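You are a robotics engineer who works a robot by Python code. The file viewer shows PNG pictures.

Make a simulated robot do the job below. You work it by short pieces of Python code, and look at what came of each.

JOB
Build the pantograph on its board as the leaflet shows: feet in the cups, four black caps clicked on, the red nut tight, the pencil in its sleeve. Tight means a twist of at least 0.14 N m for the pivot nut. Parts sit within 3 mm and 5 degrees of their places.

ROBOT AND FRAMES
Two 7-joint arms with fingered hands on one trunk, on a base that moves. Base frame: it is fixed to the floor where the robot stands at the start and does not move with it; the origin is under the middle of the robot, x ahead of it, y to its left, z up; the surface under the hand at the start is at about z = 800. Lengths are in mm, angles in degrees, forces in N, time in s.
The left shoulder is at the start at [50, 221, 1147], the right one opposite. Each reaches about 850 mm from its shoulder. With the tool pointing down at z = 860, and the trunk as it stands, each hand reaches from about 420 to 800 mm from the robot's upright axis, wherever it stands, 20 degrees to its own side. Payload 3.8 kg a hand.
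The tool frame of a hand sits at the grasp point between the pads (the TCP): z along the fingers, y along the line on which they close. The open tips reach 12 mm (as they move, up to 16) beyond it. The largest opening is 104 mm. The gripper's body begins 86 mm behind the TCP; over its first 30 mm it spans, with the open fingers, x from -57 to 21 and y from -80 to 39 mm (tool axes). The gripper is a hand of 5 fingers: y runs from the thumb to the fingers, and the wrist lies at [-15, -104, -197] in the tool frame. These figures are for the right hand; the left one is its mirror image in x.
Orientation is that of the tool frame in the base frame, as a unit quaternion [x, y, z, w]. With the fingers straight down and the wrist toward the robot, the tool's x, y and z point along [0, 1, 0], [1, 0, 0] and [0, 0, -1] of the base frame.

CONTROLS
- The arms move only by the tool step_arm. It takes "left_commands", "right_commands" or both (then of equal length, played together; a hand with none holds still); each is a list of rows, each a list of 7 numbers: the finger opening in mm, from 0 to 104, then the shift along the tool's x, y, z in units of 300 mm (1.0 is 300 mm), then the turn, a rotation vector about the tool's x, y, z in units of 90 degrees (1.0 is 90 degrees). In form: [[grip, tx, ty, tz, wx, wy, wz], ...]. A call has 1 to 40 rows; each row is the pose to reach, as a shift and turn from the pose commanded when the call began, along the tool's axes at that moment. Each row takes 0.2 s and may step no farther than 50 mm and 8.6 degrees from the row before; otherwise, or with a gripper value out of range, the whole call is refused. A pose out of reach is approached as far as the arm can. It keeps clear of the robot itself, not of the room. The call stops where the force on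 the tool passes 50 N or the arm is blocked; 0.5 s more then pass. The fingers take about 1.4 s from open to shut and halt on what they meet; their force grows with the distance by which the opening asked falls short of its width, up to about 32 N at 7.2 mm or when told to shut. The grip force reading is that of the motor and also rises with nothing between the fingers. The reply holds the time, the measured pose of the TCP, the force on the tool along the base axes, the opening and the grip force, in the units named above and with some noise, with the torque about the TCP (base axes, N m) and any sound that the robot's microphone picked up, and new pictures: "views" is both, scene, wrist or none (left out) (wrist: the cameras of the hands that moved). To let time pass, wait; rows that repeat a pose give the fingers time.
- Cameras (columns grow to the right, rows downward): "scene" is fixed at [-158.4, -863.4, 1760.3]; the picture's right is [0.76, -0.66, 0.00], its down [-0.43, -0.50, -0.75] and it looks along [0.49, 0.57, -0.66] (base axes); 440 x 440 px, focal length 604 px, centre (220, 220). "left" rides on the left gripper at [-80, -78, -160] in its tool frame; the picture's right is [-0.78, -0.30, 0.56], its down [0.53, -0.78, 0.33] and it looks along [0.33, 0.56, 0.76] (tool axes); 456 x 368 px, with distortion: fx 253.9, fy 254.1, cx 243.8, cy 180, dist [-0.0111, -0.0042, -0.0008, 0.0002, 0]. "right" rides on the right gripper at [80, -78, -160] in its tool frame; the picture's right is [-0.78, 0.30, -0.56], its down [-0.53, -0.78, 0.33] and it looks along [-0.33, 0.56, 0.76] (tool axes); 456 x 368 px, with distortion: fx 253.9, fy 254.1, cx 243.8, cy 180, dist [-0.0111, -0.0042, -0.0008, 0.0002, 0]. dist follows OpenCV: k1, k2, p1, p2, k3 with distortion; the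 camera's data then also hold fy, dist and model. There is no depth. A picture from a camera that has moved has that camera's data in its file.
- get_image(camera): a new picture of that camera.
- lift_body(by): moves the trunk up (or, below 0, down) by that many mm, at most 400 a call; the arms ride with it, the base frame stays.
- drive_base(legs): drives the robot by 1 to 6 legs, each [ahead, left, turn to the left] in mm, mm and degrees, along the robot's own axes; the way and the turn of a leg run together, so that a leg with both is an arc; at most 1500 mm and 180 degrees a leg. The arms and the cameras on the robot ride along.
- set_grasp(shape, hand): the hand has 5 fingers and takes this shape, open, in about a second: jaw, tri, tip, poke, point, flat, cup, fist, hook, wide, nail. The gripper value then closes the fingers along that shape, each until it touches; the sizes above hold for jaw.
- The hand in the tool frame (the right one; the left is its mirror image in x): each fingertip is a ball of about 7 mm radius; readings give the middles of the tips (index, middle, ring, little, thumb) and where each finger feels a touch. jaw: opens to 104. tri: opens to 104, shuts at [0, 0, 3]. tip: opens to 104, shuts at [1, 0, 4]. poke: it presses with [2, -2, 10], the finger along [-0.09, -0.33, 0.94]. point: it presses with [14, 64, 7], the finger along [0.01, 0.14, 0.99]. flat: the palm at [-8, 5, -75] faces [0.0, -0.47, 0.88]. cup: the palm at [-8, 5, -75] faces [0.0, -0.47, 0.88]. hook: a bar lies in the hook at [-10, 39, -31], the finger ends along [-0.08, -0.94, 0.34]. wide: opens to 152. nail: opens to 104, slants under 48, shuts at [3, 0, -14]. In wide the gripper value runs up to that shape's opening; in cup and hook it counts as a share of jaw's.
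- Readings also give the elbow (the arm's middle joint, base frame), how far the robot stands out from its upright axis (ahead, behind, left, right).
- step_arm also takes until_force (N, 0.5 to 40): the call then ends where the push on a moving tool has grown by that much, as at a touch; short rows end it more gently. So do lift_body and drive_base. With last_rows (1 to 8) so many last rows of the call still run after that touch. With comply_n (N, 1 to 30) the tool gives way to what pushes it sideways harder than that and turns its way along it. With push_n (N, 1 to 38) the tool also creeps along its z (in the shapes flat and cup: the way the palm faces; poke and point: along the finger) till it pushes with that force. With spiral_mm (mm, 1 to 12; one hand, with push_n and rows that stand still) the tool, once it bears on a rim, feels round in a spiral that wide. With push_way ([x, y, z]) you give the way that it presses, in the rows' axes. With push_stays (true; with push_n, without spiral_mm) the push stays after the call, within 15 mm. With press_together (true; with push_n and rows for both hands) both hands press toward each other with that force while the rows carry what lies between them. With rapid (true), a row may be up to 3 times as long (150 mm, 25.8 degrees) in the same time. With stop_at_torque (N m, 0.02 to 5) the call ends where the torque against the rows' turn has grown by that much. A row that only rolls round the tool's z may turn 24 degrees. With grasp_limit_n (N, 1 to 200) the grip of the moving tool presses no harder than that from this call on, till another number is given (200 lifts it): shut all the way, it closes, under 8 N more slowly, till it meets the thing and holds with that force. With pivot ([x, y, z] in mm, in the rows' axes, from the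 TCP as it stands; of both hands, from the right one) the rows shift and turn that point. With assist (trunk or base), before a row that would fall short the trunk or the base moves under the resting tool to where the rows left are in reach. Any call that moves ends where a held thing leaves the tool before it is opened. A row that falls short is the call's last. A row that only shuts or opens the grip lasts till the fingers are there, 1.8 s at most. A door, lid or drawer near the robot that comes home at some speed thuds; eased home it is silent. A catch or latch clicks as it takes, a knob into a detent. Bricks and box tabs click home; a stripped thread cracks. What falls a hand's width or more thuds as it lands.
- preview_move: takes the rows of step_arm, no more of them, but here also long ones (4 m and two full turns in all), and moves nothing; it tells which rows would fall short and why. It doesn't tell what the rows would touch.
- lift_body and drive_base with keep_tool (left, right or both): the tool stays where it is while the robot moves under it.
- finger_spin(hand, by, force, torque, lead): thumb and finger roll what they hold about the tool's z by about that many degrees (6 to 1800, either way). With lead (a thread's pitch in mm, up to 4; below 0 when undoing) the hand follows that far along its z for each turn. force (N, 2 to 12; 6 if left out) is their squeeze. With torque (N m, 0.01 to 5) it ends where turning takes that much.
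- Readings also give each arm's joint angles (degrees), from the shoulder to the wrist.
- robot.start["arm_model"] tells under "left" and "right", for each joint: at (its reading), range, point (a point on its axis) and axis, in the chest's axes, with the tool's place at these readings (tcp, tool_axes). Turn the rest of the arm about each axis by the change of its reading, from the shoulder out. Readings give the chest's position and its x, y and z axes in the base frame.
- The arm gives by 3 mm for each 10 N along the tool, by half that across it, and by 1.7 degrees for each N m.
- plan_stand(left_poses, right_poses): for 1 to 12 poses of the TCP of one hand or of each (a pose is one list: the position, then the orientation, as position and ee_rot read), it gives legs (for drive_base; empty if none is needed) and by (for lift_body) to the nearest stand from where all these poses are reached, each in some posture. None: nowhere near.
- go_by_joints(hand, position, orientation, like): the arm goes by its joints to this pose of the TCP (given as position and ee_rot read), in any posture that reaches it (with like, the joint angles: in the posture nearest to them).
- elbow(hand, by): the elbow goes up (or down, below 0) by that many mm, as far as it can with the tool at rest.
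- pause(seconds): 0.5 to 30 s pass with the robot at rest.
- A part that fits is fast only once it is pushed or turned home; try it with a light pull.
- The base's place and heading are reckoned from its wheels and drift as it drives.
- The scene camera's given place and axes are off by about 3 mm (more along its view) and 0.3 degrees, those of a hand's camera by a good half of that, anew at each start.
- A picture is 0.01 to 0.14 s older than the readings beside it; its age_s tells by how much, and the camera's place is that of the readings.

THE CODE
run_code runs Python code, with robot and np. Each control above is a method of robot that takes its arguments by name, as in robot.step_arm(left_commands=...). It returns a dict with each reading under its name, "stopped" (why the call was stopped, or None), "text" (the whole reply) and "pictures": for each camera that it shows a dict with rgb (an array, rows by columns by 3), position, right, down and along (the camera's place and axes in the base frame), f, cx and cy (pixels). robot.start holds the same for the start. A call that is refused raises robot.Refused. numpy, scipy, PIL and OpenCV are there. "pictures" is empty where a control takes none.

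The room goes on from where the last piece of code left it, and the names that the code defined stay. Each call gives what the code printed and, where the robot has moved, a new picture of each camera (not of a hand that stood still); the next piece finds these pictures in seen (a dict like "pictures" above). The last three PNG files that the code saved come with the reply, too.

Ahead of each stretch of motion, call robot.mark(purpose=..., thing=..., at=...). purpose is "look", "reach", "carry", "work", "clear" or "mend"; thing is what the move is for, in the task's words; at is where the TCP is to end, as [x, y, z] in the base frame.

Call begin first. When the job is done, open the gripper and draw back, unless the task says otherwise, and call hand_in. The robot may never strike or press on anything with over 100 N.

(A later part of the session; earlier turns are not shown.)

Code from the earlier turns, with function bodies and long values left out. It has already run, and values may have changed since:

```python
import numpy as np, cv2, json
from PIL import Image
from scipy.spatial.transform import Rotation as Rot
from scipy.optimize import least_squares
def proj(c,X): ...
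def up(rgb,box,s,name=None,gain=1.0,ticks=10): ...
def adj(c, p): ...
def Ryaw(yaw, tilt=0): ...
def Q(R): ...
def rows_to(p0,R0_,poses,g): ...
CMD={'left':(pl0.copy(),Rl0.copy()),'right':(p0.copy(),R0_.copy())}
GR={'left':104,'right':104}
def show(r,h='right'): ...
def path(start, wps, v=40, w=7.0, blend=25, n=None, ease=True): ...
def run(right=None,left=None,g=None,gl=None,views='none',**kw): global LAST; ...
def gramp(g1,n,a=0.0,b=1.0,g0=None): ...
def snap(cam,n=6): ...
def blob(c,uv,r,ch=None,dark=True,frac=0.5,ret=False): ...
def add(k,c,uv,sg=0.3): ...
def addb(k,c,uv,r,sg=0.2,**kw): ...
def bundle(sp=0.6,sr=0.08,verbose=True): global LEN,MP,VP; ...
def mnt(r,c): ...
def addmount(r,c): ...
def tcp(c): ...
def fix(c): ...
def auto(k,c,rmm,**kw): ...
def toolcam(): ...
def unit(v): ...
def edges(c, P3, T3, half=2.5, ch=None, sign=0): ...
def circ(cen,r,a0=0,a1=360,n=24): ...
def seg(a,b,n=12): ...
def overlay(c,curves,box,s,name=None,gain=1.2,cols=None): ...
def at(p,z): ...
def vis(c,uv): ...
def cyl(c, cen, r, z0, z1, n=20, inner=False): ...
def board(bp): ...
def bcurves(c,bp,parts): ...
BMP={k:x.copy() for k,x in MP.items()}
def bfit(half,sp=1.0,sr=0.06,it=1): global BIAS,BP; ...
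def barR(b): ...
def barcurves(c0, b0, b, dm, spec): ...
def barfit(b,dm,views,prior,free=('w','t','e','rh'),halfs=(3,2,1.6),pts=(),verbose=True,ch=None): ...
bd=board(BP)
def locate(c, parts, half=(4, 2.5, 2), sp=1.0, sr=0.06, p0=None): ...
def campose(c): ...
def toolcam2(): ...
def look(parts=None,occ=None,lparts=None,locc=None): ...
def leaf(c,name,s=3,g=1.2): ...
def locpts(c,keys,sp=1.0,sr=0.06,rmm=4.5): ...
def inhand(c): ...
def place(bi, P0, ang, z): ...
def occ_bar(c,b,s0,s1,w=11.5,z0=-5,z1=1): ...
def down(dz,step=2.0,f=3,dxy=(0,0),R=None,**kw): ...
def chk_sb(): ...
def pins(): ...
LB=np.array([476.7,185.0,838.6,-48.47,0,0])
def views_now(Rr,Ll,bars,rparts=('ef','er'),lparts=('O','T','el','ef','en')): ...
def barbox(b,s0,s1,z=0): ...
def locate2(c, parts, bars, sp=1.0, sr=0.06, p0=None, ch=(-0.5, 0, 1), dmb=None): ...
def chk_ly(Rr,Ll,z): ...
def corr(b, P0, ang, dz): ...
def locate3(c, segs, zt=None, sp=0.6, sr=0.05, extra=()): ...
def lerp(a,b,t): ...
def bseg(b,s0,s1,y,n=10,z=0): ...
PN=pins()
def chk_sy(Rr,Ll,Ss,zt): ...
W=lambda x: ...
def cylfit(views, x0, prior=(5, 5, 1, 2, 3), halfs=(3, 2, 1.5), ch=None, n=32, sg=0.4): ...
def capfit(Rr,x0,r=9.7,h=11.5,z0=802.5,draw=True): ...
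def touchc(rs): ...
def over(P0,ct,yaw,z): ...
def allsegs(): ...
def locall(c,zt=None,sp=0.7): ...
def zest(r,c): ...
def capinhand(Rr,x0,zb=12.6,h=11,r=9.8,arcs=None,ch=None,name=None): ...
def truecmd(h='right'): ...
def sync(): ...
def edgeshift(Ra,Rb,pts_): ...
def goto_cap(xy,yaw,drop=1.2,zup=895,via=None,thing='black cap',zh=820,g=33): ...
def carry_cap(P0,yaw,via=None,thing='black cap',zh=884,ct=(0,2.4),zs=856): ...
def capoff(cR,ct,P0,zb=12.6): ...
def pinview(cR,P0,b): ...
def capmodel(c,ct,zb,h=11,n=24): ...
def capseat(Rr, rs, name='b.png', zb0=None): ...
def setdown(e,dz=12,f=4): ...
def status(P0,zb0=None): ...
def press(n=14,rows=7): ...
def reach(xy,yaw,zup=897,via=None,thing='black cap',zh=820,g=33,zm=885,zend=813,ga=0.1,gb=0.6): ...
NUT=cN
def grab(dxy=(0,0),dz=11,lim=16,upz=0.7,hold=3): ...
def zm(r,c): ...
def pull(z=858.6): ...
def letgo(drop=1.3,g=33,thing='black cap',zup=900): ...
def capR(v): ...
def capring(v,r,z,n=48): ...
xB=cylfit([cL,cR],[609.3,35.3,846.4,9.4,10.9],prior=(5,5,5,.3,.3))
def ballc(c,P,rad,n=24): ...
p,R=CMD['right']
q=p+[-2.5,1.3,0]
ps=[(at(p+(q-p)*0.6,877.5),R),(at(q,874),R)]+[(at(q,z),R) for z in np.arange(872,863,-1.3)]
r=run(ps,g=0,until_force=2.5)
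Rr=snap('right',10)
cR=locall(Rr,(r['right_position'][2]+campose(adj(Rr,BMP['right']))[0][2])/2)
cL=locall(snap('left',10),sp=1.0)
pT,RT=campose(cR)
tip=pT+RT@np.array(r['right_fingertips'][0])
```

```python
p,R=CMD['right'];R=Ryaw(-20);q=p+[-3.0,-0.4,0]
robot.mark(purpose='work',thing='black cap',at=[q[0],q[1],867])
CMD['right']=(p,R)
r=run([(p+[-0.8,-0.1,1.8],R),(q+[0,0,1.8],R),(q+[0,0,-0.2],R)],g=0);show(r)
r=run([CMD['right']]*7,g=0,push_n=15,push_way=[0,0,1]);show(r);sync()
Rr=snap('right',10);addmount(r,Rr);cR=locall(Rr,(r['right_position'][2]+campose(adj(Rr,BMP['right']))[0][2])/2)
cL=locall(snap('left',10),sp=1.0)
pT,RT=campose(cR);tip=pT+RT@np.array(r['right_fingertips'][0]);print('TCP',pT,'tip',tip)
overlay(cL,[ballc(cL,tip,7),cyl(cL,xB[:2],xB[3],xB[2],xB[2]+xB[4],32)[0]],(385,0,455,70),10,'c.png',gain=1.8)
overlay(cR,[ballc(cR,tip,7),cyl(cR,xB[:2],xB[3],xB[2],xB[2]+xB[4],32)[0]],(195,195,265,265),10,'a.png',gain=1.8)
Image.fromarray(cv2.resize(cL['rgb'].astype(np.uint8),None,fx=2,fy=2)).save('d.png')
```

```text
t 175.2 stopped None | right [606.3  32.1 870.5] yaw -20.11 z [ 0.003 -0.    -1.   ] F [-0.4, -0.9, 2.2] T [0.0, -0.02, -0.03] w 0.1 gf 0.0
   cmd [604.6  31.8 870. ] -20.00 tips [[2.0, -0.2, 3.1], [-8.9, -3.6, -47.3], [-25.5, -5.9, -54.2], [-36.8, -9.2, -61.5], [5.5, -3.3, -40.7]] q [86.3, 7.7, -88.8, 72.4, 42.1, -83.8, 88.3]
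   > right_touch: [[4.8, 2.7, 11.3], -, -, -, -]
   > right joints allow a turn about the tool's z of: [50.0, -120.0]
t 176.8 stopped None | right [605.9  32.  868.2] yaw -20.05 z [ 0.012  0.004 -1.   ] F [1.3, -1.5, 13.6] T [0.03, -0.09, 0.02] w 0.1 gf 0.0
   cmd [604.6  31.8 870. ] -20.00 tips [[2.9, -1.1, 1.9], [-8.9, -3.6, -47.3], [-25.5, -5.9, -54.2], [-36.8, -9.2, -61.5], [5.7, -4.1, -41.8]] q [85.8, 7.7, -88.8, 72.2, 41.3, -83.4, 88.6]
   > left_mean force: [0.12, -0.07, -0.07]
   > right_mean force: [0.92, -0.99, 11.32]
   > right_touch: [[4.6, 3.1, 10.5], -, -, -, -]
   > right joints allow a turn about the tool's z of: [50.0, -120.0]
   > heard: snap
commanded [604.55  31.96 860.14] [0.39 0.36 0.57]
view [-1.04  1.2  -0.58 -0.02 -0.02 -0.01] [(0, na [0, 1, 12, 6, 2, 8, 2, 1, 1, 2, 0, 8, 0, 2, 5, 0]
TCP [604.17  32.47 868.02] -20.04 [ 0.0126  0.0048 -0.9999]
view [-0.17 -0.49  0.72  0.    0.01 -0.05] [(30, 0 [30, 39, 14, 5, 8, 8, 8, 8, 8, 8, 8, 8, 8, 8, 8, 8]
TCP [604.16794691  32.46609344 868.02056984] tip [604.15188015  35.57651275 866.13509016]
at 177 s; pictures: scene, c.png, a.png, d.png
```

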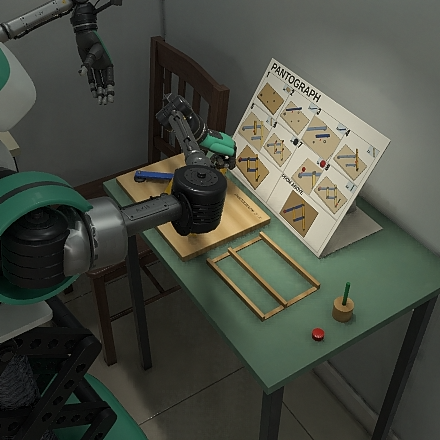

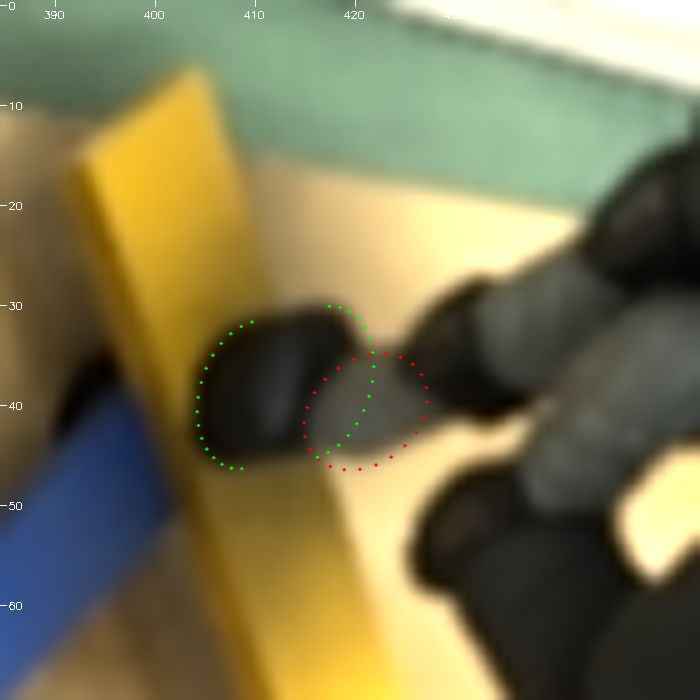

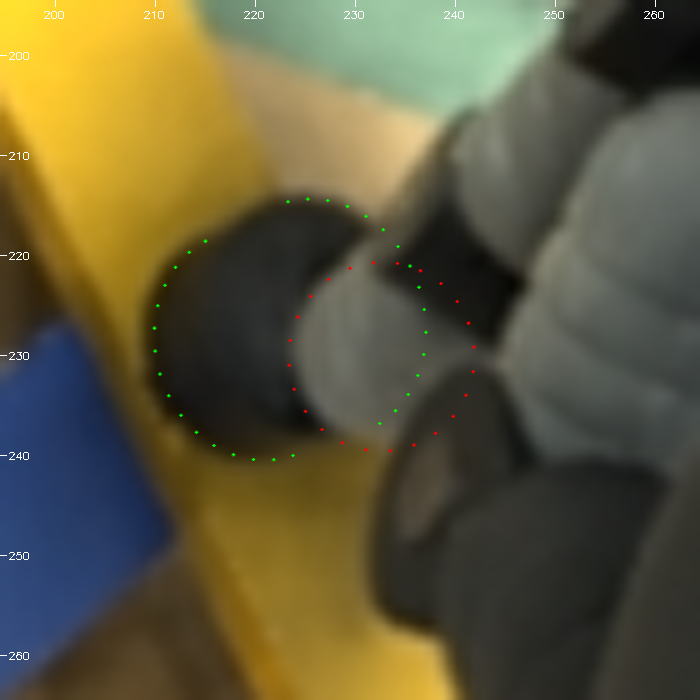

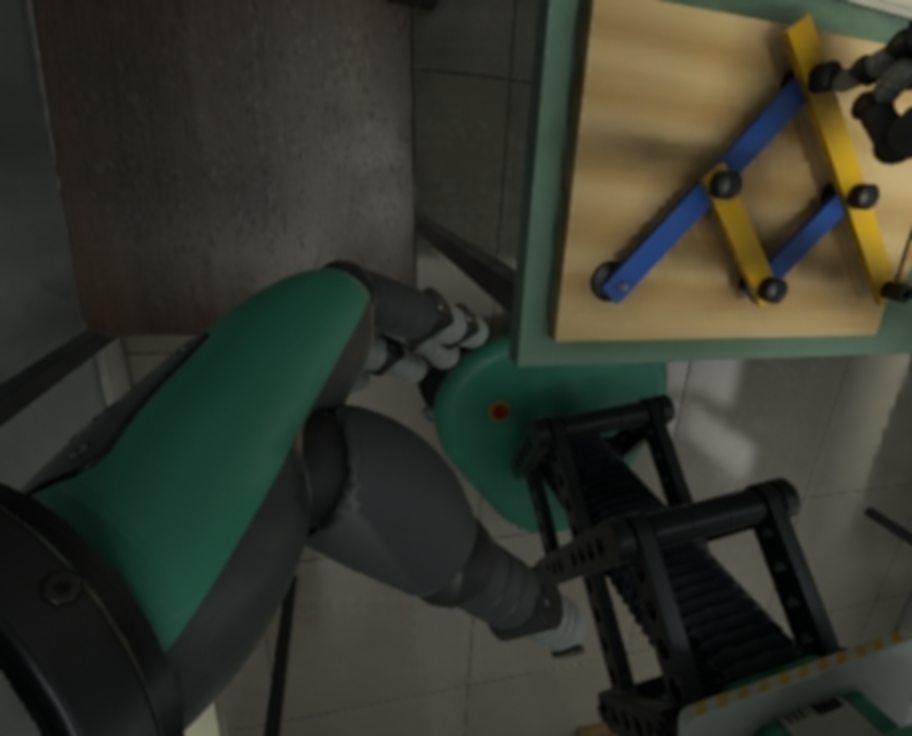

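```python
p,R=CMD['right']
robot.mark(purpose='clear',thing='black cap',at=[600,25,905])
ps=[(at(p,z),R) for z in (864,868,873,882)]+[(np.array([603,30,895.]),R),(np.array([600,25,905.]),R)]
r=run(ps,g=0);show(r)
Rr=snap('right',10);addmount(r,Rr);cR=locall(Rr,(r['right_position'][2]+campose(adj(Rr,BMP['right']))[0][2])/2)
cL=locall(snap('left',10),sp=1.0)
for k in 'ABCT':
    print(k,end=' ');x=cylfit([cL,cR],[PN[k][0],PN[k][1],845.4,9.4,10.9],prior=(5,5,5,.3,.3))
Image.fromarray(up(cL['rgb'],(280,0,456,170),5,None,1.6)).save('d.png')
```

```text
t 178.4 stopped None | right [601.   23.8 905.6] yaw -19.95 z [ 0.003  0.002 -1.   ] F [0.1, 0.0, 0.4] T [0.0, -0.01, -0.03] w 0.1 gf 0.0
   cmd [600.  25. 905.] -20.00 tips [[1.7, 1.3, 3.0], [-8.9, -3.6, -47.3], [-25.5, -5.9, -54.2], [-36.8, -9.2, -61.5], [5.5, -2.8, -40.9]] q [88.3, 9.9, -85.9, 76.6, 43.3, -87.8, 86.9]
   > right joints allow a turn about the tool's z of: [50.0, -120.0]
view [-0.19  1.24 -0.16 -0.04  0.   -0.02] [(15, 0 [15, 8, 3, 8, 3, 2, 5, 3, 2, 8, 1, 4, 8, 2]
TCP [599.26  25.91 905.38] -19.84 [ 0.0026  0.0021 -1.    ]
view [ 0.87  0.27  0.51 -0.01  0.03 -0.04] [(30, - [30, 39, 15, 5, 8, 8, 8, 8, 8, 8, 8, 8, 8, 8, 8, 8]
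A cyl [542.77 110.18 846.51   9.77   9.9 ] [(32, 0.18), (32, 0.11)]
B cyl [609.15  36.04 846.42   9.64  10.6 ] [(32, 0.2), (32, 0.11)]
C cyl [524.75 -18.57 845.75   9.62  10.61] [(32, 0.31), (32, 0.19)]
T cyl [458.8   55.69 844.59   9.22  10.88] [(32, 0.09), (0, 0)]
at 178 s; pictures: scene, right, d.png
```

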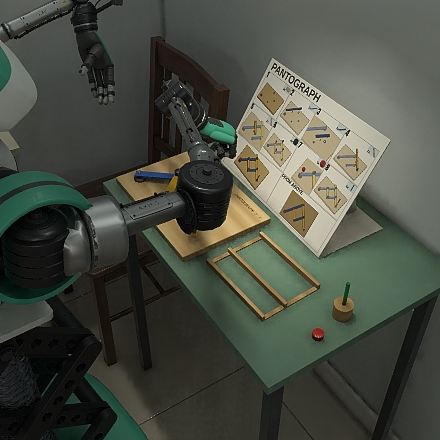

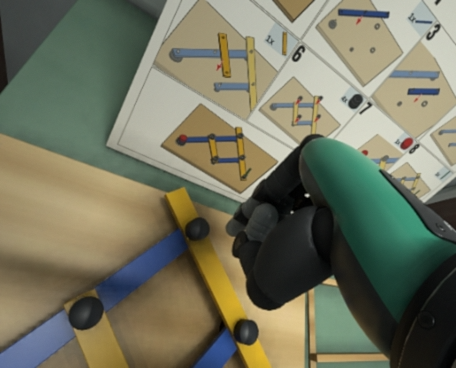

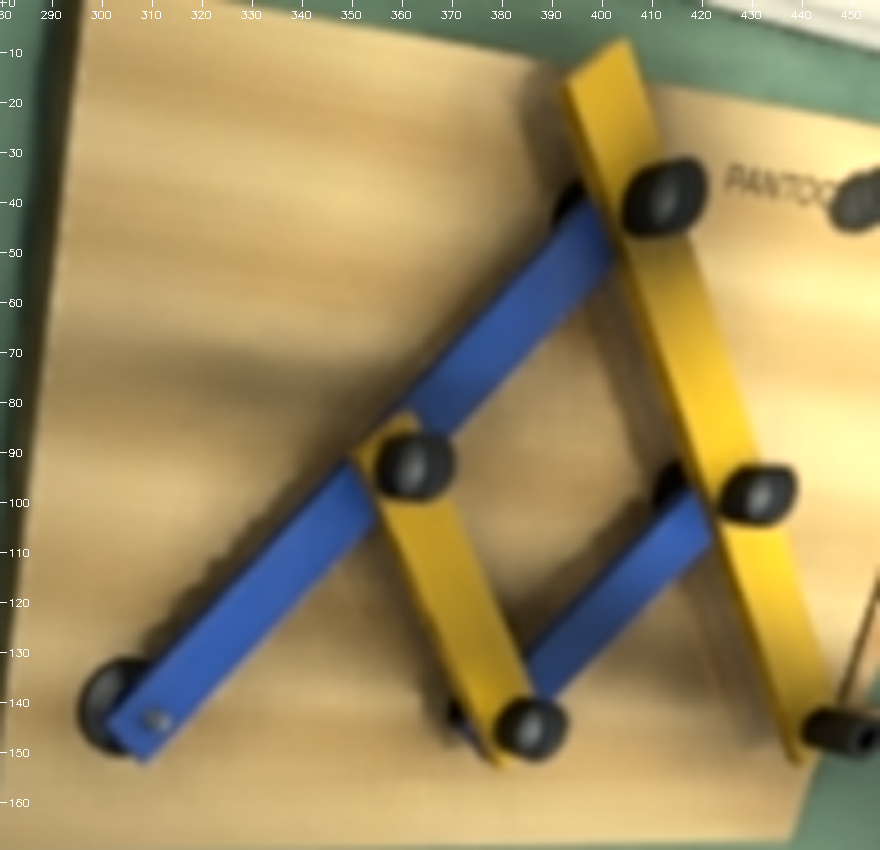

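```python
Sn=snap('scene',12)
cS=adj(Sn,BMP['scene']) if 'scene' in BMP else Sn
print(BMP.keys())
for k in 'ABC':
    print(k,end=' ');x=cylfit([cL,cR],[PN[k][0],PN[k][1],845.4,9.55,10.6],prior=(5,5,5,.01,.01))
xn=cylfit([cS],[NUT[0],NUT[1],800.4,11.5,13],prior=(5,5,.01,2,4),ch=(-0.3,1,0))
u=proj(cS,np.array([NUT[0],NUT[1],806]));print(u,NUT)
overlay(cS,[cyl(cS,xn[:2],xn[3],xn[2],xn[2]+xn[4],32)[0]],(int(u[0])-18,int(u[1])-18,int(u[0])+18,int(u[1])+18),20,'a.png',gain=1.6)
overlay(cR,[cyl(cR,PN[k][:2],9.55,845.6,856.2,32)[0] for k in 'ABC'],(60,200,280,350),5,'b.png',gain=1.6)
```

```text
dict_keys(['scene', 'left', 'right'])
A cyl [542.77 110.24 846.43   9.56  10.6 ] [(32, 0.21), (32, 0.3)]
B cyl [609.11  36.13 846.53   9.55  10.6 ] [(32, 0.11), (32, 0.21)]
C cyl [524.78 -18.38 845.97   9.55  10.6 ] [(32, 0.26), (32, 0.21)]
cyl [ 463.92 -433.33  800.4    11.41   11.42] [(32, 0.09)]
[317.68129856 334.75050254] [ 463.34497375 -434.25632982  799.14414192   11.65974982   11.93892004]
at 178 s; pictures: a.png, b.png
```

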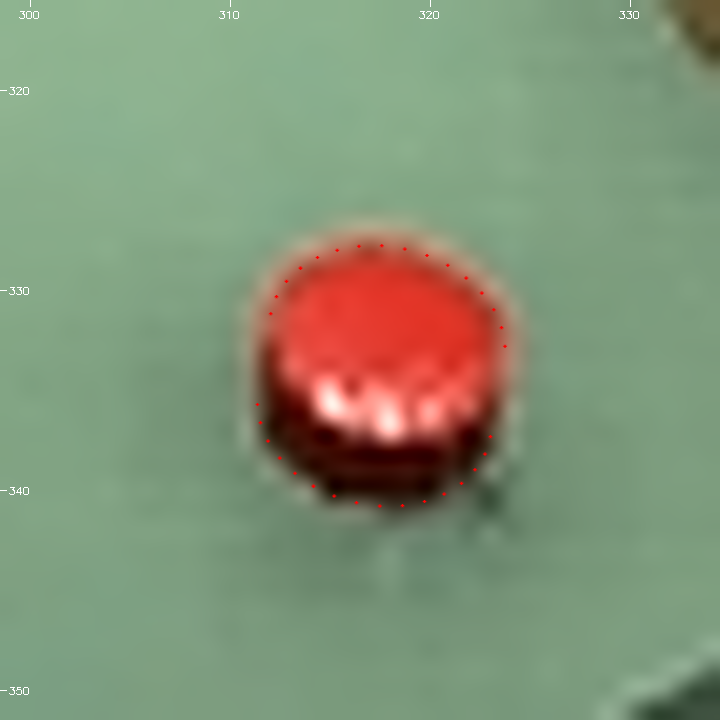

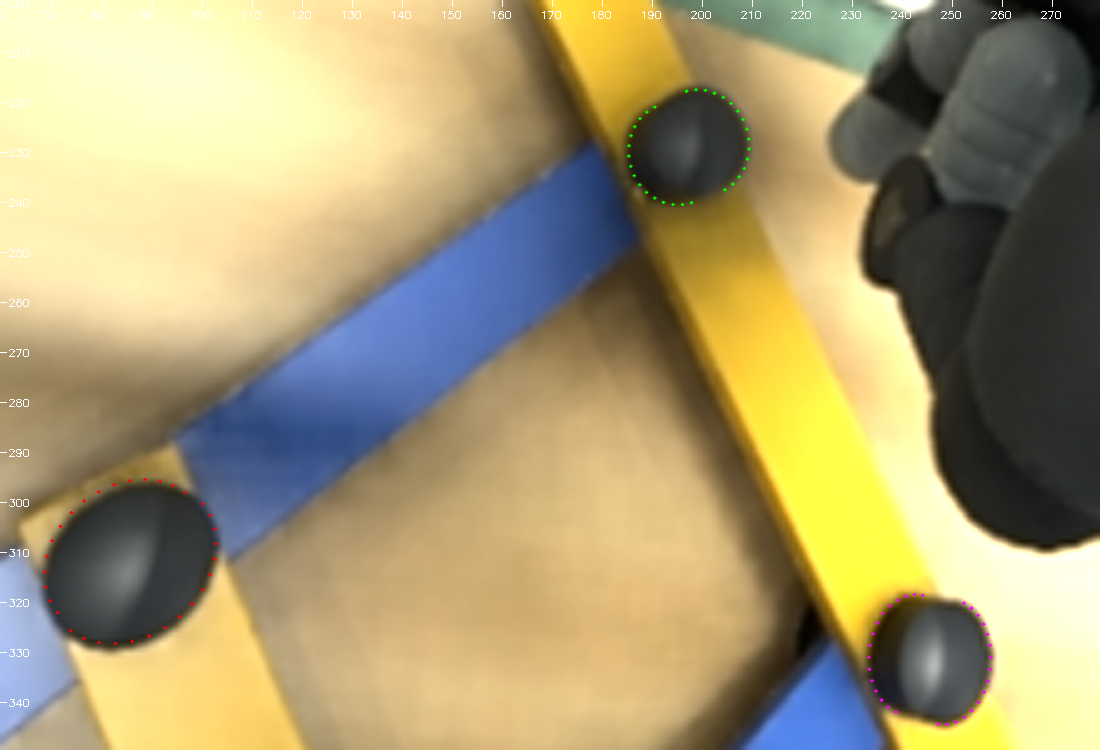

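```python
NXY=np.array([463.7,-433.6])
R=Ryaw(-20);tgt=at(NXY-(R@np.array([1.5,0,0]))[:2],824)
robot.mark(purpose='reach',thing='red nut',at=[tgt[0],tgt[1],812.5])
r=robot.set_grasp(shape='tip',hand='right');LAST=r;show(r);GR['right']=104
ps=path(CMD['right'],[(at(tgt+[6,35,0],900),R),(at(tgt,862),R),(tgt,R)],v=40,w=7,blend=26);ps+=[ps[-1]]
pv=robot.preview_move(right_commands=rows_to(*CMD['right'],ps,38))['text'];print(len(ps),pv[:200]);assert 'fall short' not in pv
r=run(ps,g=gramp(38,len(ps),0.0,0.5));show(r)
Rn=snap('right',10);addmount(r,Rn);cN=adj(Rn,BMP['right'])
print(campose(cN))
xn=cylfit([cN],[NXY[0],NXY[1],800.4,11.5,12],prior=(5,5,.01,1,2),ch=(-0.3,1,0))
overlay(cN,[cyl(cN,xn[:2],xn[3],xn[2],xn[2]+xn[4],32)[0]],(180,180,290,290),8,'a.png',gain=1.4)
```

```text
t 179.3 stopped None | right [601.2  23.9 905.1] yaw -19.95 z [ 0.003 -0.    -1.   ] F [-0.3, 0.4, 0.3] T [0.0, 0.0, -0.02] w 95.2 gf 0.0
   cmd [600.  25. 905.] -20.00 tips [[-0.1, 54.7, 4.9], [-8.9, -3.6, -47.3], [-25.5, -5.9, -54.2], [-36.3, -8.6, -61.7], [0.0, -56.9, 1.9]] q [88.3, 9.9, -85.9, 76.5, 43.4, -87.8, 86.9]
17 every row is in reach
right fingertips at the last pose, as now bent (base frame): [[515.0, -454.0, 821.0], [456.0, -442.0, 871.0], [448.0, -456.0, 879.0], [442.0, -466.0, 886.0], [409.0, -415.0, 822.
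t 183.1 stopped None | right [ 462.8 -435.5  823.7] yaw -19.95 z [ 0.003 -0.    -1.   ] F [-0.5, 0.0, -0.1] T [0.02, 0.04, -0.01] w 39.4 gf 0.0
   cmd [ 463.2 -435.   824. ] -20.00 tips [[0.1, 26.4, 4.3], [-8.9, -3.6, -47.3], [-25.5, -5.9, -54.2], [-36.3, -8.6, -61.7], [-0.1, -25.7, 3.2]] q [73.1, 91.1, -88.5, 113.7, 45.1, -46.2, 64.3]
   > right joints allow a turn about the tool's z of: [130.0, -30.0]
(array([ 461.54065609, -434.72658128,  823.94878357]), array([[ 0.34099132,  0.94006049,  0.00334546],
       [ 0.94006463, -0.3409955 ,  0.00075205],
       [ 0.00184776,  0.00288851, -0.99999412]]))
cyl [ 462.92 -435.99  800.4    11.39   12.  ] [(6, 0.05)]
at 183 s; pictures: scene, right, a.png
```

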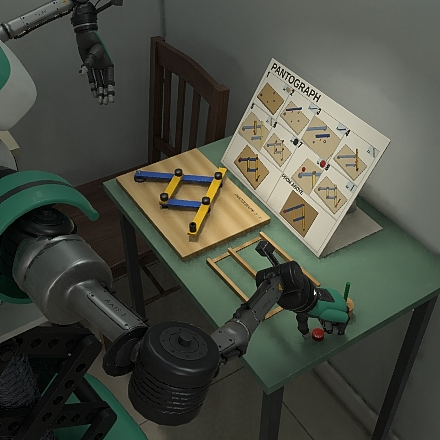

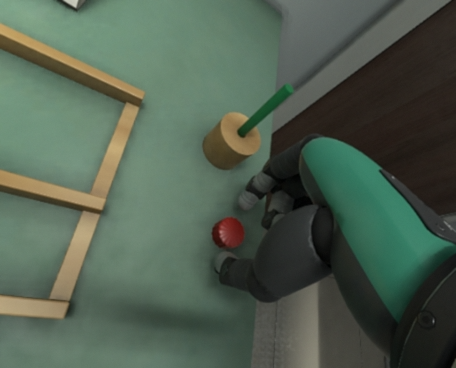

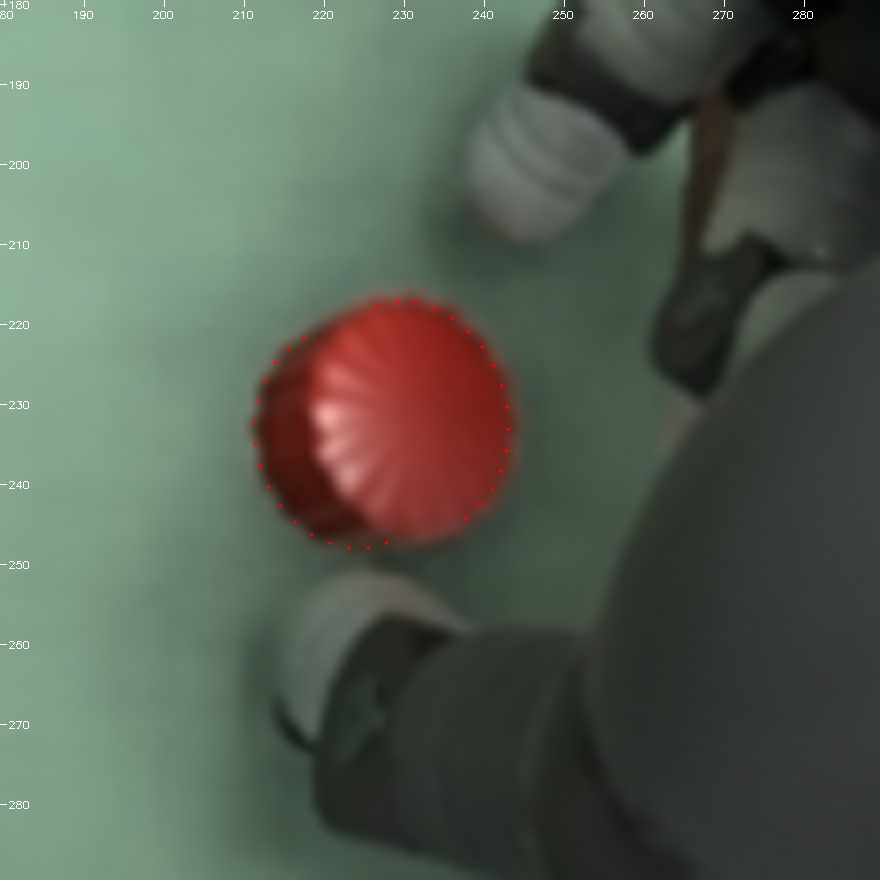

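```python
xn=cylfit([cN],[462.9,-436,800.4,11.5,12],prior=(5,5,.01,1,2),ch=(1,-1,0),n=48)
pT,RT=campose(cN);print('in tool',RT.T@(xn[:3]-pT))
tips=[pT+RT@np.array(LAST['right_fingertips'][i]) for i in (0,4)]
overlay(cN,[cyl(cN,xn[:2],xn[3],xn[2],xn[2]+xn[4],48)[0]]+[ballc(cN,t,7) for t in tips],(180,180,290,290),8,'a.png',gain=1.4)
up(cN['rgb'],(190,70,310,180),8,'b.png',gain=1.5)
up(seen['scene']['rgb'],(170,200,230,260),14,'c.png',gain=1.6)
```

```text
cyl [ 462.95 -436.35  800.4    11.57   12.  ] [(10, 0.03)]
in tool [-1.08791548  1.81132809 23.55214259]
at 183 s; pictures: a.png, b.png, c.png
```

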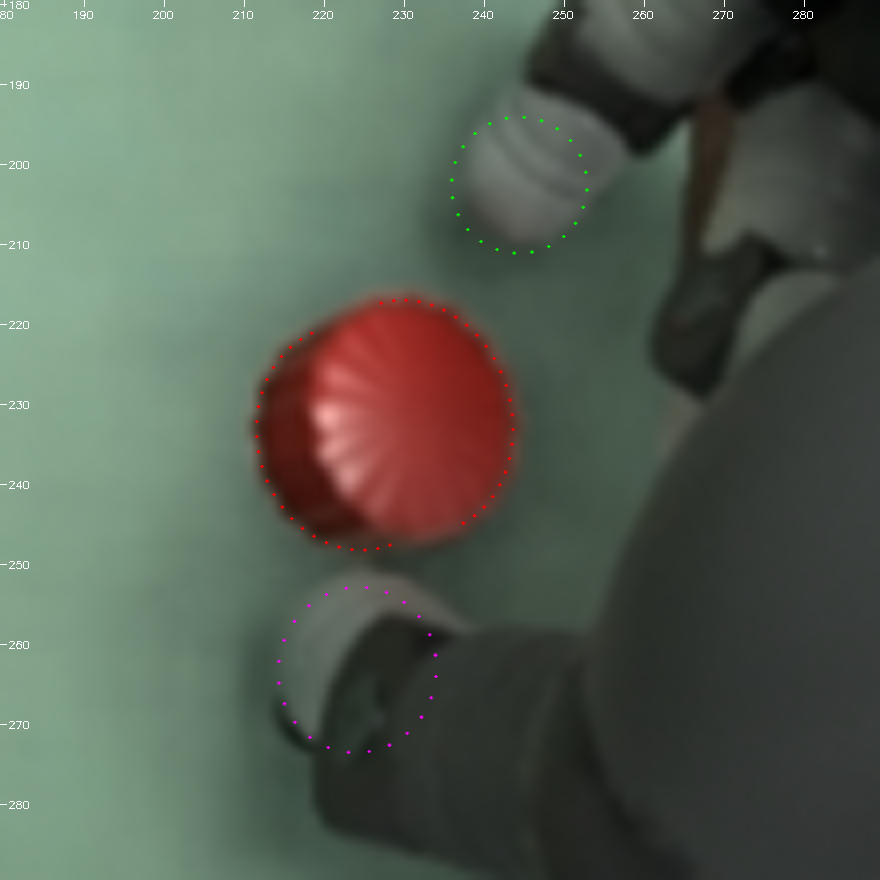

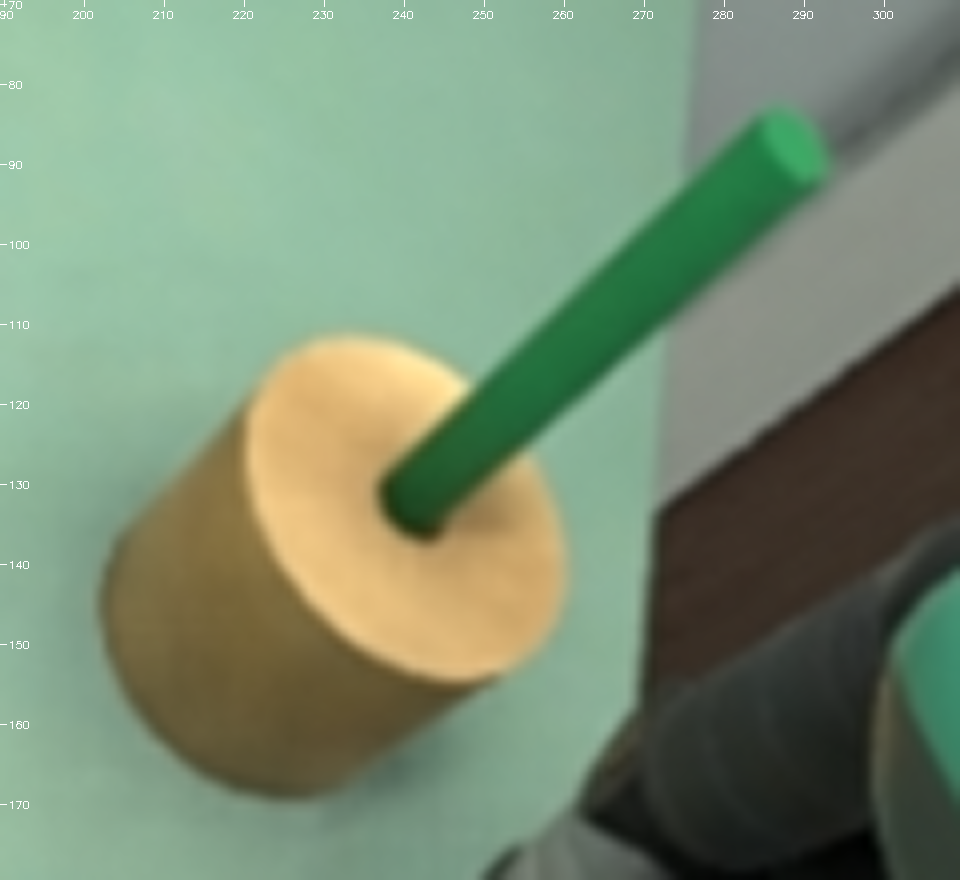

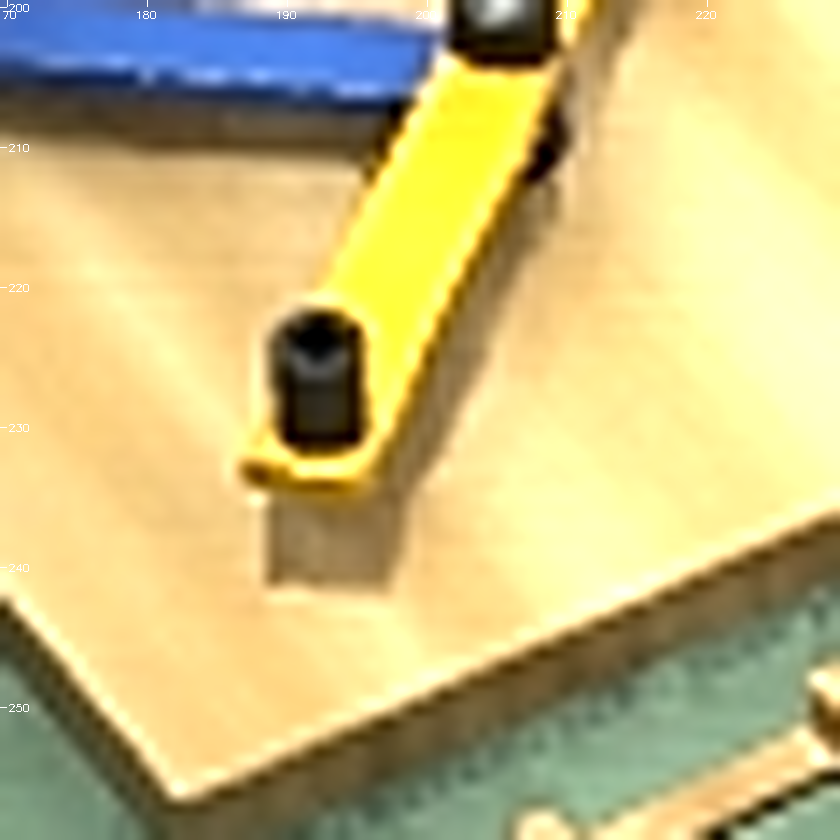

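```python
robot.mark(purpose='reach',thing='red nut',at=[463.2,-436,812.5])
r,c=grab(dxy=(0,-1.0),dz=14,lim=12,upz=0.7,hold=3)
cN2=adj(c,BMP['right'])
up(c['rgb'],(190,180,290,280),9,'a.png',gain=1.6)
```

```text
t 185.2 stopped stopped in row 7 (right hand): the force on the tool changed by as much as was asked; the commanded pose now lies on the row's line, as far along as the tool got | right [ 464.8 -436.5  812.3] yaw -19.95 z [ 0.002  0.001 -1.   ] F [0.2, 0.2, 2.4] T [-0.03, 0.01, -0.01] w 36.7 gf 0.1
   cmd [ 463.2 -436.   812.3] -20.00 tips [[0.1, 26.4, 4.3], [-8.9, -3.6, -47.3], [-25.5, -5.9, -54.2], [-36.3, -8.6, -61.7], [0.1, -26.2, 3.1]] q [72.0, 90.1, -89.1, 112.6, 43.6, -45.0, 65.6]
   > right_touch: [[3.2, 28.6, 12.3], -, -, -, [4.3, -29.9, 11.2]]
   > right joints allow a turn about the tool's z of: [140.0, -20.0]
   > stopped in row 7 (right hand): the force on the tool changed by as much as was asked; the commanded pose now lies on the row's line, as far along as the tool got
commanded [ 462.61 -435.8   812.12] [0.26 0.35 0.36]
t 187.5 stopped None | right [ 462.5 -435.7  811.6] yaw -19.95 z [ 0.002  0.001 -1.   ] F [0.2, -0.4, 0.9] T [-0.01, 0.0, -0.01] w 19.8 gf 12.0
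   cmd [ 462.6 -435.8  812.8] -20.00 tips [[-0.4, 15.0, 3.4], [-9.2, -4.6, -57.4], [-24.6, -6.0, -63.9], [-37.4, -7.1, -70.0], [0.1, -17.5, 2.2]] q [72.0, 90.2, -89.1, 112.8, 43.3, -45.1, 65.9]
   > left_mean force: [0.12, 0.08, 0.12]
   > right_mean force: [0.07, -0.05, 0.24]
   > right_touch: [[0.3, 11.6, 3.4], -, -, -, [-0.2, -12.2, 3.1]]
   > right joints allow a turn about the tool's z of: [130.0, -20.0]
grip z 811.27
at 188 s; pictures: scene, right, a.png
```

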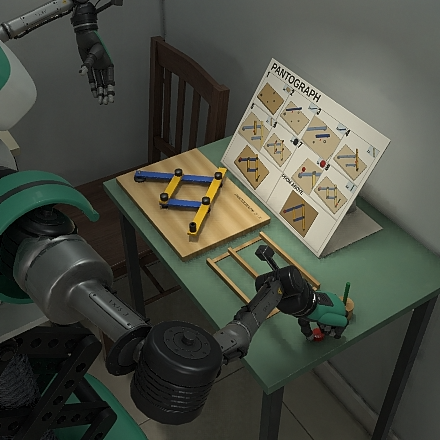

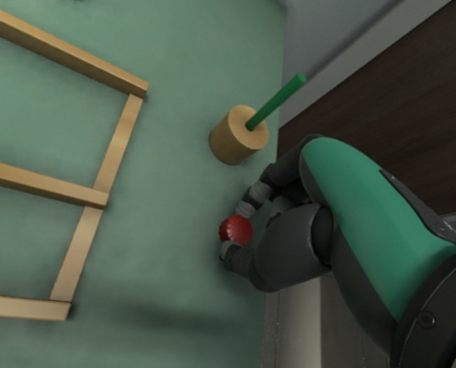

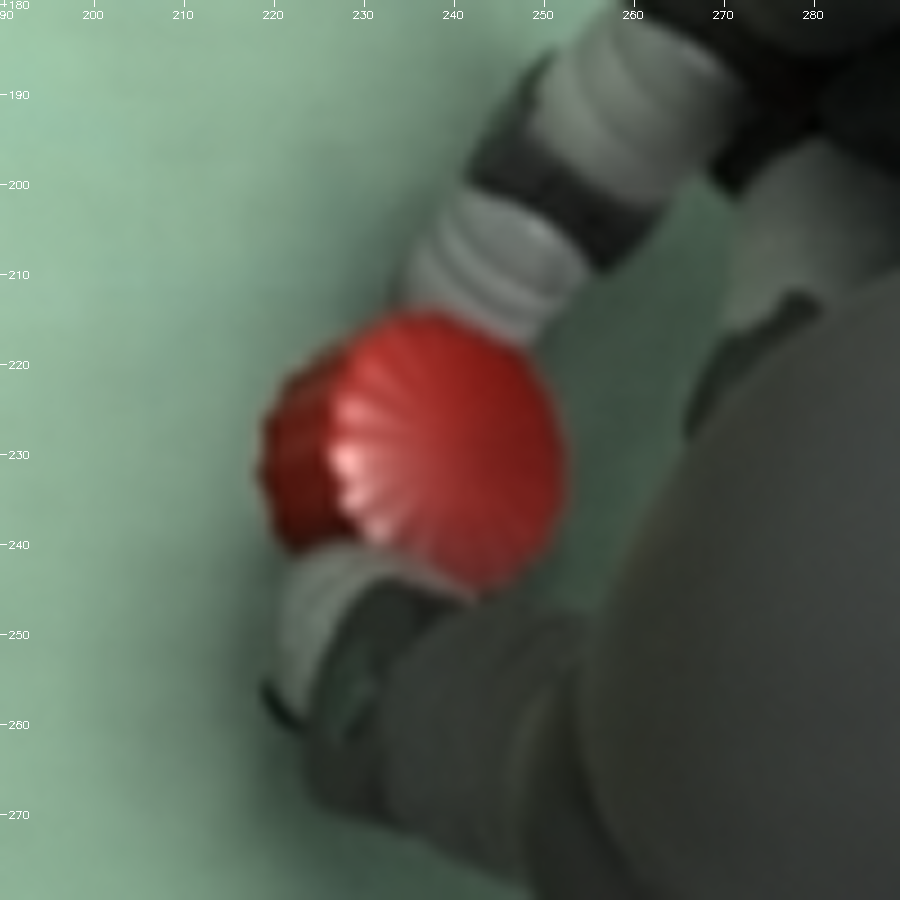

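```python
def nutinhand(c,x0=(0.4,0.8,11.6),name=None,free_tilt=False):
    # the nut's outline in the tool frame; centre of its bottom at x0
    c=adj(c,BMP['right']);pT,RT=campose(c);r_,h_=11.7,12.0
    ang=np.radians(np.arange(0,360,5.))
    def pts(v):
        Rt=Rot.from_rotvec([v[3],v[4],0]).as_matrix();mid=np.array([v[0],v[1],v[2]-h_/2])
        o=[]
        for zz in (h_/2,-h_/2):
            P=mid+(np.c_[r_*np.cos(ang),r_*np.sin(ang),np.full(len(ang),zz)])@Rt.T;T=np.c_[-np.sin(ang),np.cos(ang),0*ang]@Rt.T
            o.append((pT+P@RT.T,T@RT.T))
        return o
    v=np.r_[x0,0,0].astype(float);v0=v.copy();a=np.degrees(ang)
    mb=(a>=325)|(a<=45);mt=((a>=45)&(a<=225))
    for hh in (3,2,1.5):
        (Pb,Tb),(Pt,Tt)=pts(v);P=np.r_[Pb[mb],Pt[mt]];T=np.r_[Tb[mb],Tt[mt]]
        uv,nn,g=edges(c,P,T,hh,ch=(1,-1,0));ok=g>3
        def f(w):
            (Pb,_),(Pt,_)=pts(w);P=np.r_[Pb[mb],Pt[mt]]
            return np.r_[(((proj(c,P)-uv)*nn).sum(1)/0.3)[ok],(w-v0)/np.array([5,5,0.05,0.002,0.2 if free_tilt else 0.002])]
        s=least_squares(f,v,loss='soft_l1');v=s.x
    print('nut in hand',v[:3].round(2),'tilt',np.degrees(v[3:]).round(1),ok.sum(),np.median(abs(s.fun[:-5])).round(2)*0.3)
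    if name:
        (Pb,_),(Pt,_)=pts(v);overlay(c,[Pb[mb],Pt,uv[ok]],(200,195,275,270),11,name,gain=1.5)
    return v
N0=c;v0=nutinhand(c,name='b.png',free_tilt=True)
O=bd['O'];RO=Ryaw(35)
p,R=CMD['right'];tgt=at(O[:2]-(RO@np.r_[v0[:2],0])[:2]+[1.0,-1.0],864)
ps=path(CMD['right'],[(at(p,850),R),(at(p+[-4,30,0],902),R),(at(p+[0,110,0],905),R),(at(tgt+[0,-25,0],902),RO),(at(tgt,884),RO),(tgt,RO)],v=36,w=7,blend=22);ps+=[ps[-1]]
pv=robot.preview_move(right_commands=rows_to(*CMD['right'],ps,0))['text'];print(len(ps),pv[:600]);assert 'fall short' not in pv
robot.mark(purpose='carry',thing='red nut',at=[O[0],O[1],856])
r=run(ps,g=0);show(r)
Rr=snap('right',10);addmount(r,Rr);cR=locall(Rr,(r['right_position'][2]+campose(adj(Rr,BMP['right']))[0][2])/2)
cL=locall(snap('left',10),sp=1.0)
v1=nutinhand(Rr,name='a.png',free_tilt=True)
Image.fromarray(up(cL['rgb'],(260,80,400,200),7,None,1.6)).save('d.png')
```

```text
nut in hand [-1.35  0.95 11.6 ] tilt [ 0.  -2.6] 54 0.09
23 every row is in reach
right fingertips at the last pose, as now bent (base frame): [[489.0, 193.0, 861.0], [479.0, 175.0, 921.0], [486.0, 160.0, 928.0], [492.0, 150.0, 934.0], [463.0, 175.0, 861.0]]
t 192.6 stopped None | right [477.5 186.1 865.6] yaw 34.87 z [ 0.002  0.004 -1.   ] F [0.5, -0.6, -0.2] T [0.01, -0.05, 0.03] w 19.8 gf 12.5
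   cmd [475.9 184.7 864. ] 35.00 tips [[0.0, 15.1, 3.7], [-8.9, -1.8, -59.5], [-24.5, -3.5, -66.0], [-37.3, -6.4, -70.3], [0.1, -17.5, 2.2]] q [81.2, 3.3, -88.1, 86.2, 44.4, -65.8, 54.2]
   > right_touch: [[0.0, 11.3, 3.7], -, -, -, [0.6, -11.4, 2.9]]
   > right joints allow a turn about the tool's z of: [70.0, -90.0]
view [-0.98 -1.64  0.7   0.04 -0.03  0.04] [(10, 0 [10, 15, 0, 0, 0, 6, 0, 0, 0, 3, 0, 6, 0, 0]
TCP [477.09 185.99 864.65] 34.96 [-0.0007  0.0015 -1.    ]
view [ 0.92  0.19  0.81 -0.01  0.03 -0.05] [(19, 0 [19, 39, 15, 5, 8, 8, 5, 4, 8, 8, 5, 8, 5, 6, 8, 8]
nut in hand [-0.81  0.75 11.6 ] tilt [ 0.  -1.5] 54 0.111
at 193 s; pictures: scene, right, b.png, a.png, d.png
```

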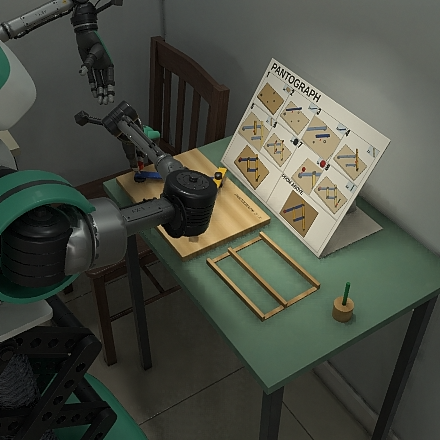

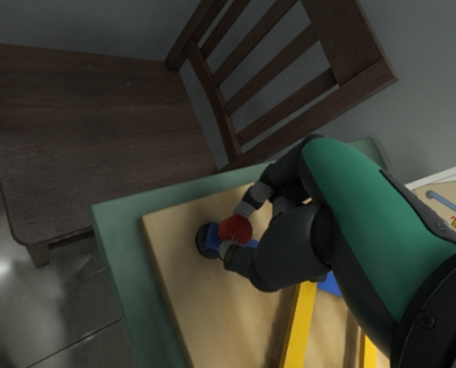

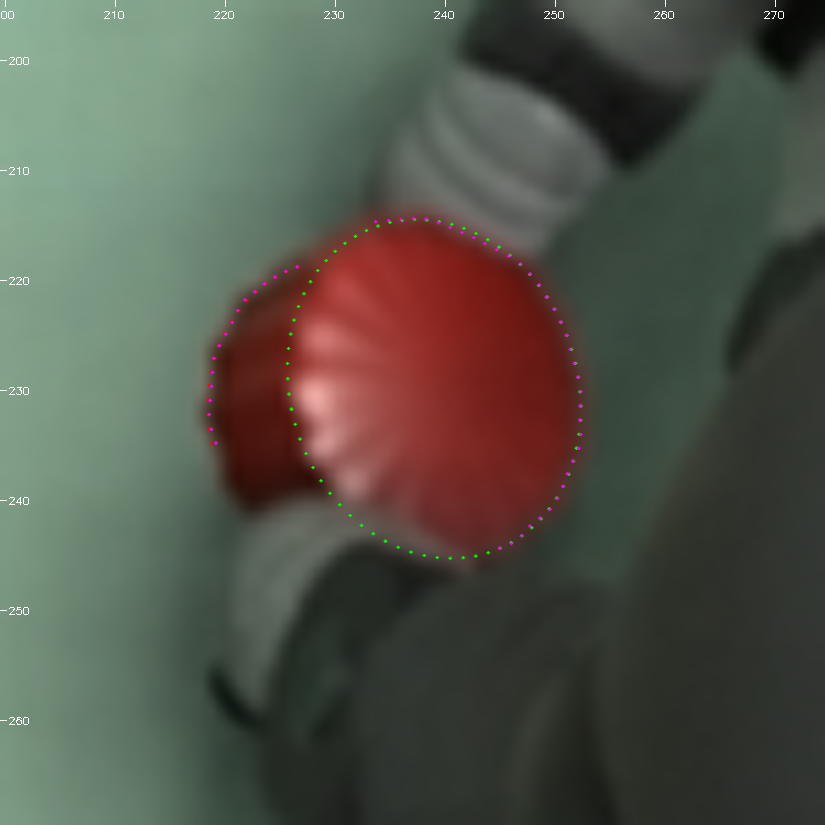

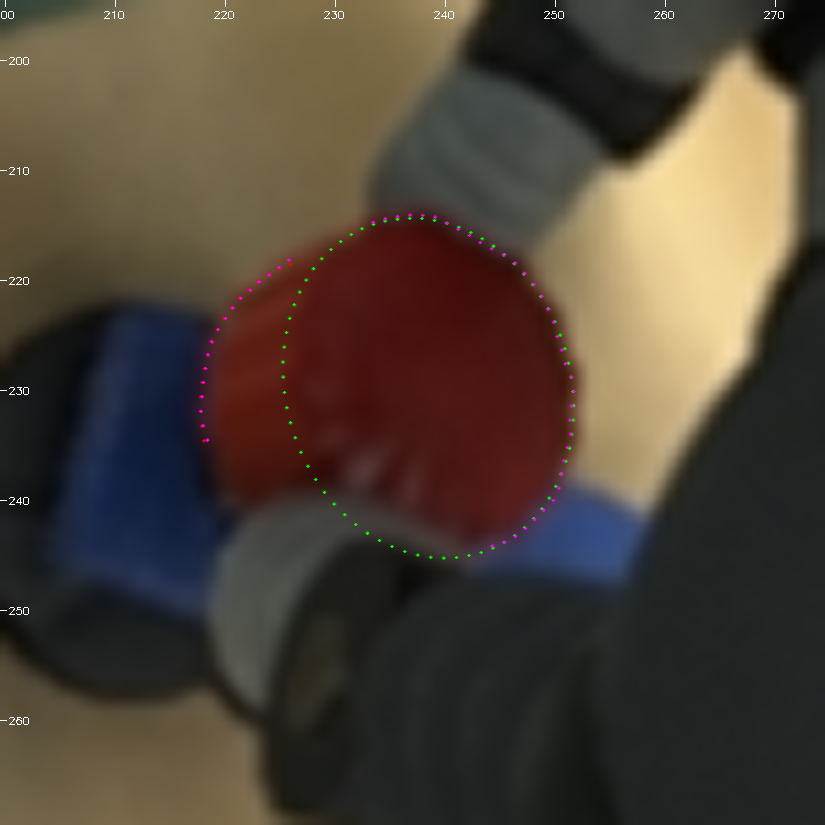

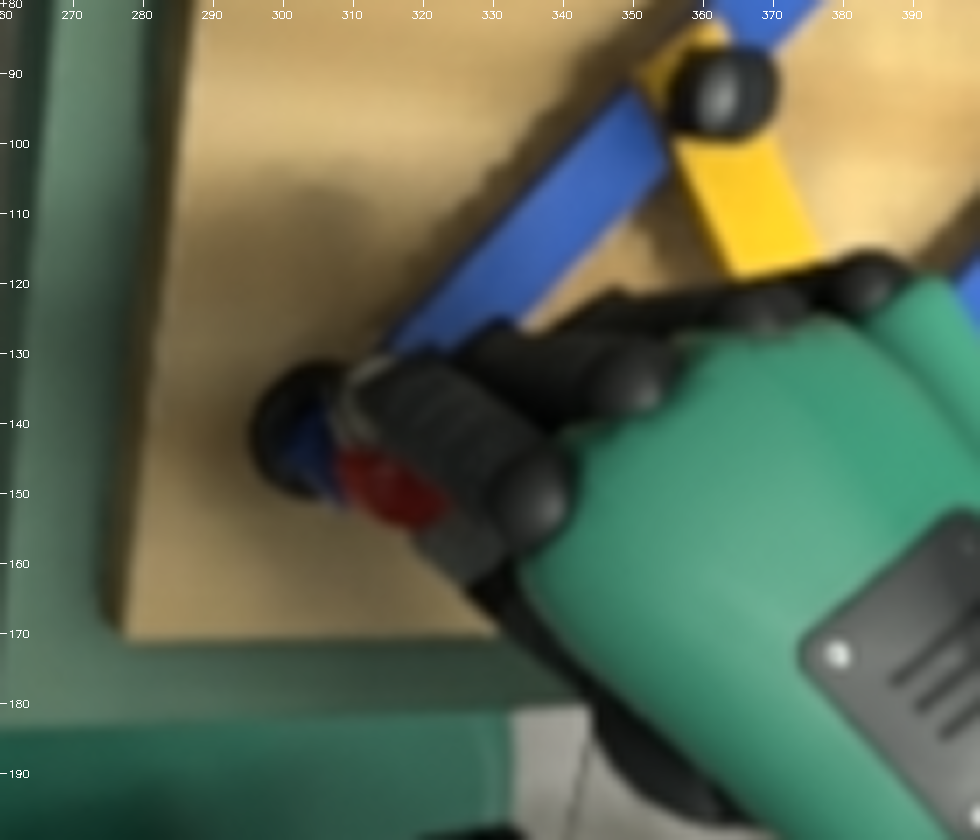

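```python
pT,RT=campose(cR);nb=pT+RT@v1[:3];print('nut bottom',nb,'O',O)
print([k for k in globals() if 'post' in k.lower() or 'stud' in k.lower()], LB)
# post foot outline
for cc,a0,a1 in ((cR,80,260),(cL,0,200)):
    x=np.array([O[0],O[1],16.0])
    for hh in (3,2,1.5):
        P,T=circ([x[0],x[1],820.3],x[2],a0,a1,24);uv,nn,g=edges(cc,P,T,hh);ok=g>3
        s=least_squares(lambda w:np.r_[(((proj(cc,circ([w[0],w[1],820.3],w[2],a0,a1,24)[0])-uv)*nn).sum(1)/0.3)[ok],(w[2]-16)/3],x,loss='soft_l1');x=s.x
    print(cc['cam'],x.round(2),ok.sum(),np.median(abs(s.fun))*0.3)
    if cc is cR: xr_=x;uvr=uv
    else: xl_=x;uvl=uv
overlay(cR,[circ([O[0],O[1],820.3],xr_[2],n=48)[0],uvr,circ([O[0],O[1],846.5],3,n=16)[0]],(185,200,265,275),11,'a.png',gain=2.2)
overlay(cL,[circ([O[0],O[1],820.3],xl_[2],n=48)[0],cyl(cL,nb[:2],11.7,nb[2],nb[2]+12,40)[0],circ([O[0],O[1],846.5],3,n=16)[0]],(285,120,335,170),17,'b.png',gain=2.2)
```

```text
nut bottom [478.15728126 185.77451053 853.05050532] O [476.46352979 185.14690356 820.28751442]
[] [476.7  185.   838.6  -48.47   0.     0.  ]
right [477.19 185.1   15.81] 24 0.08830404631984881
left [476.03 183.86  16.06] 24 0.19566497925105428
at 193 s; pictures: a.png, b.png
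```

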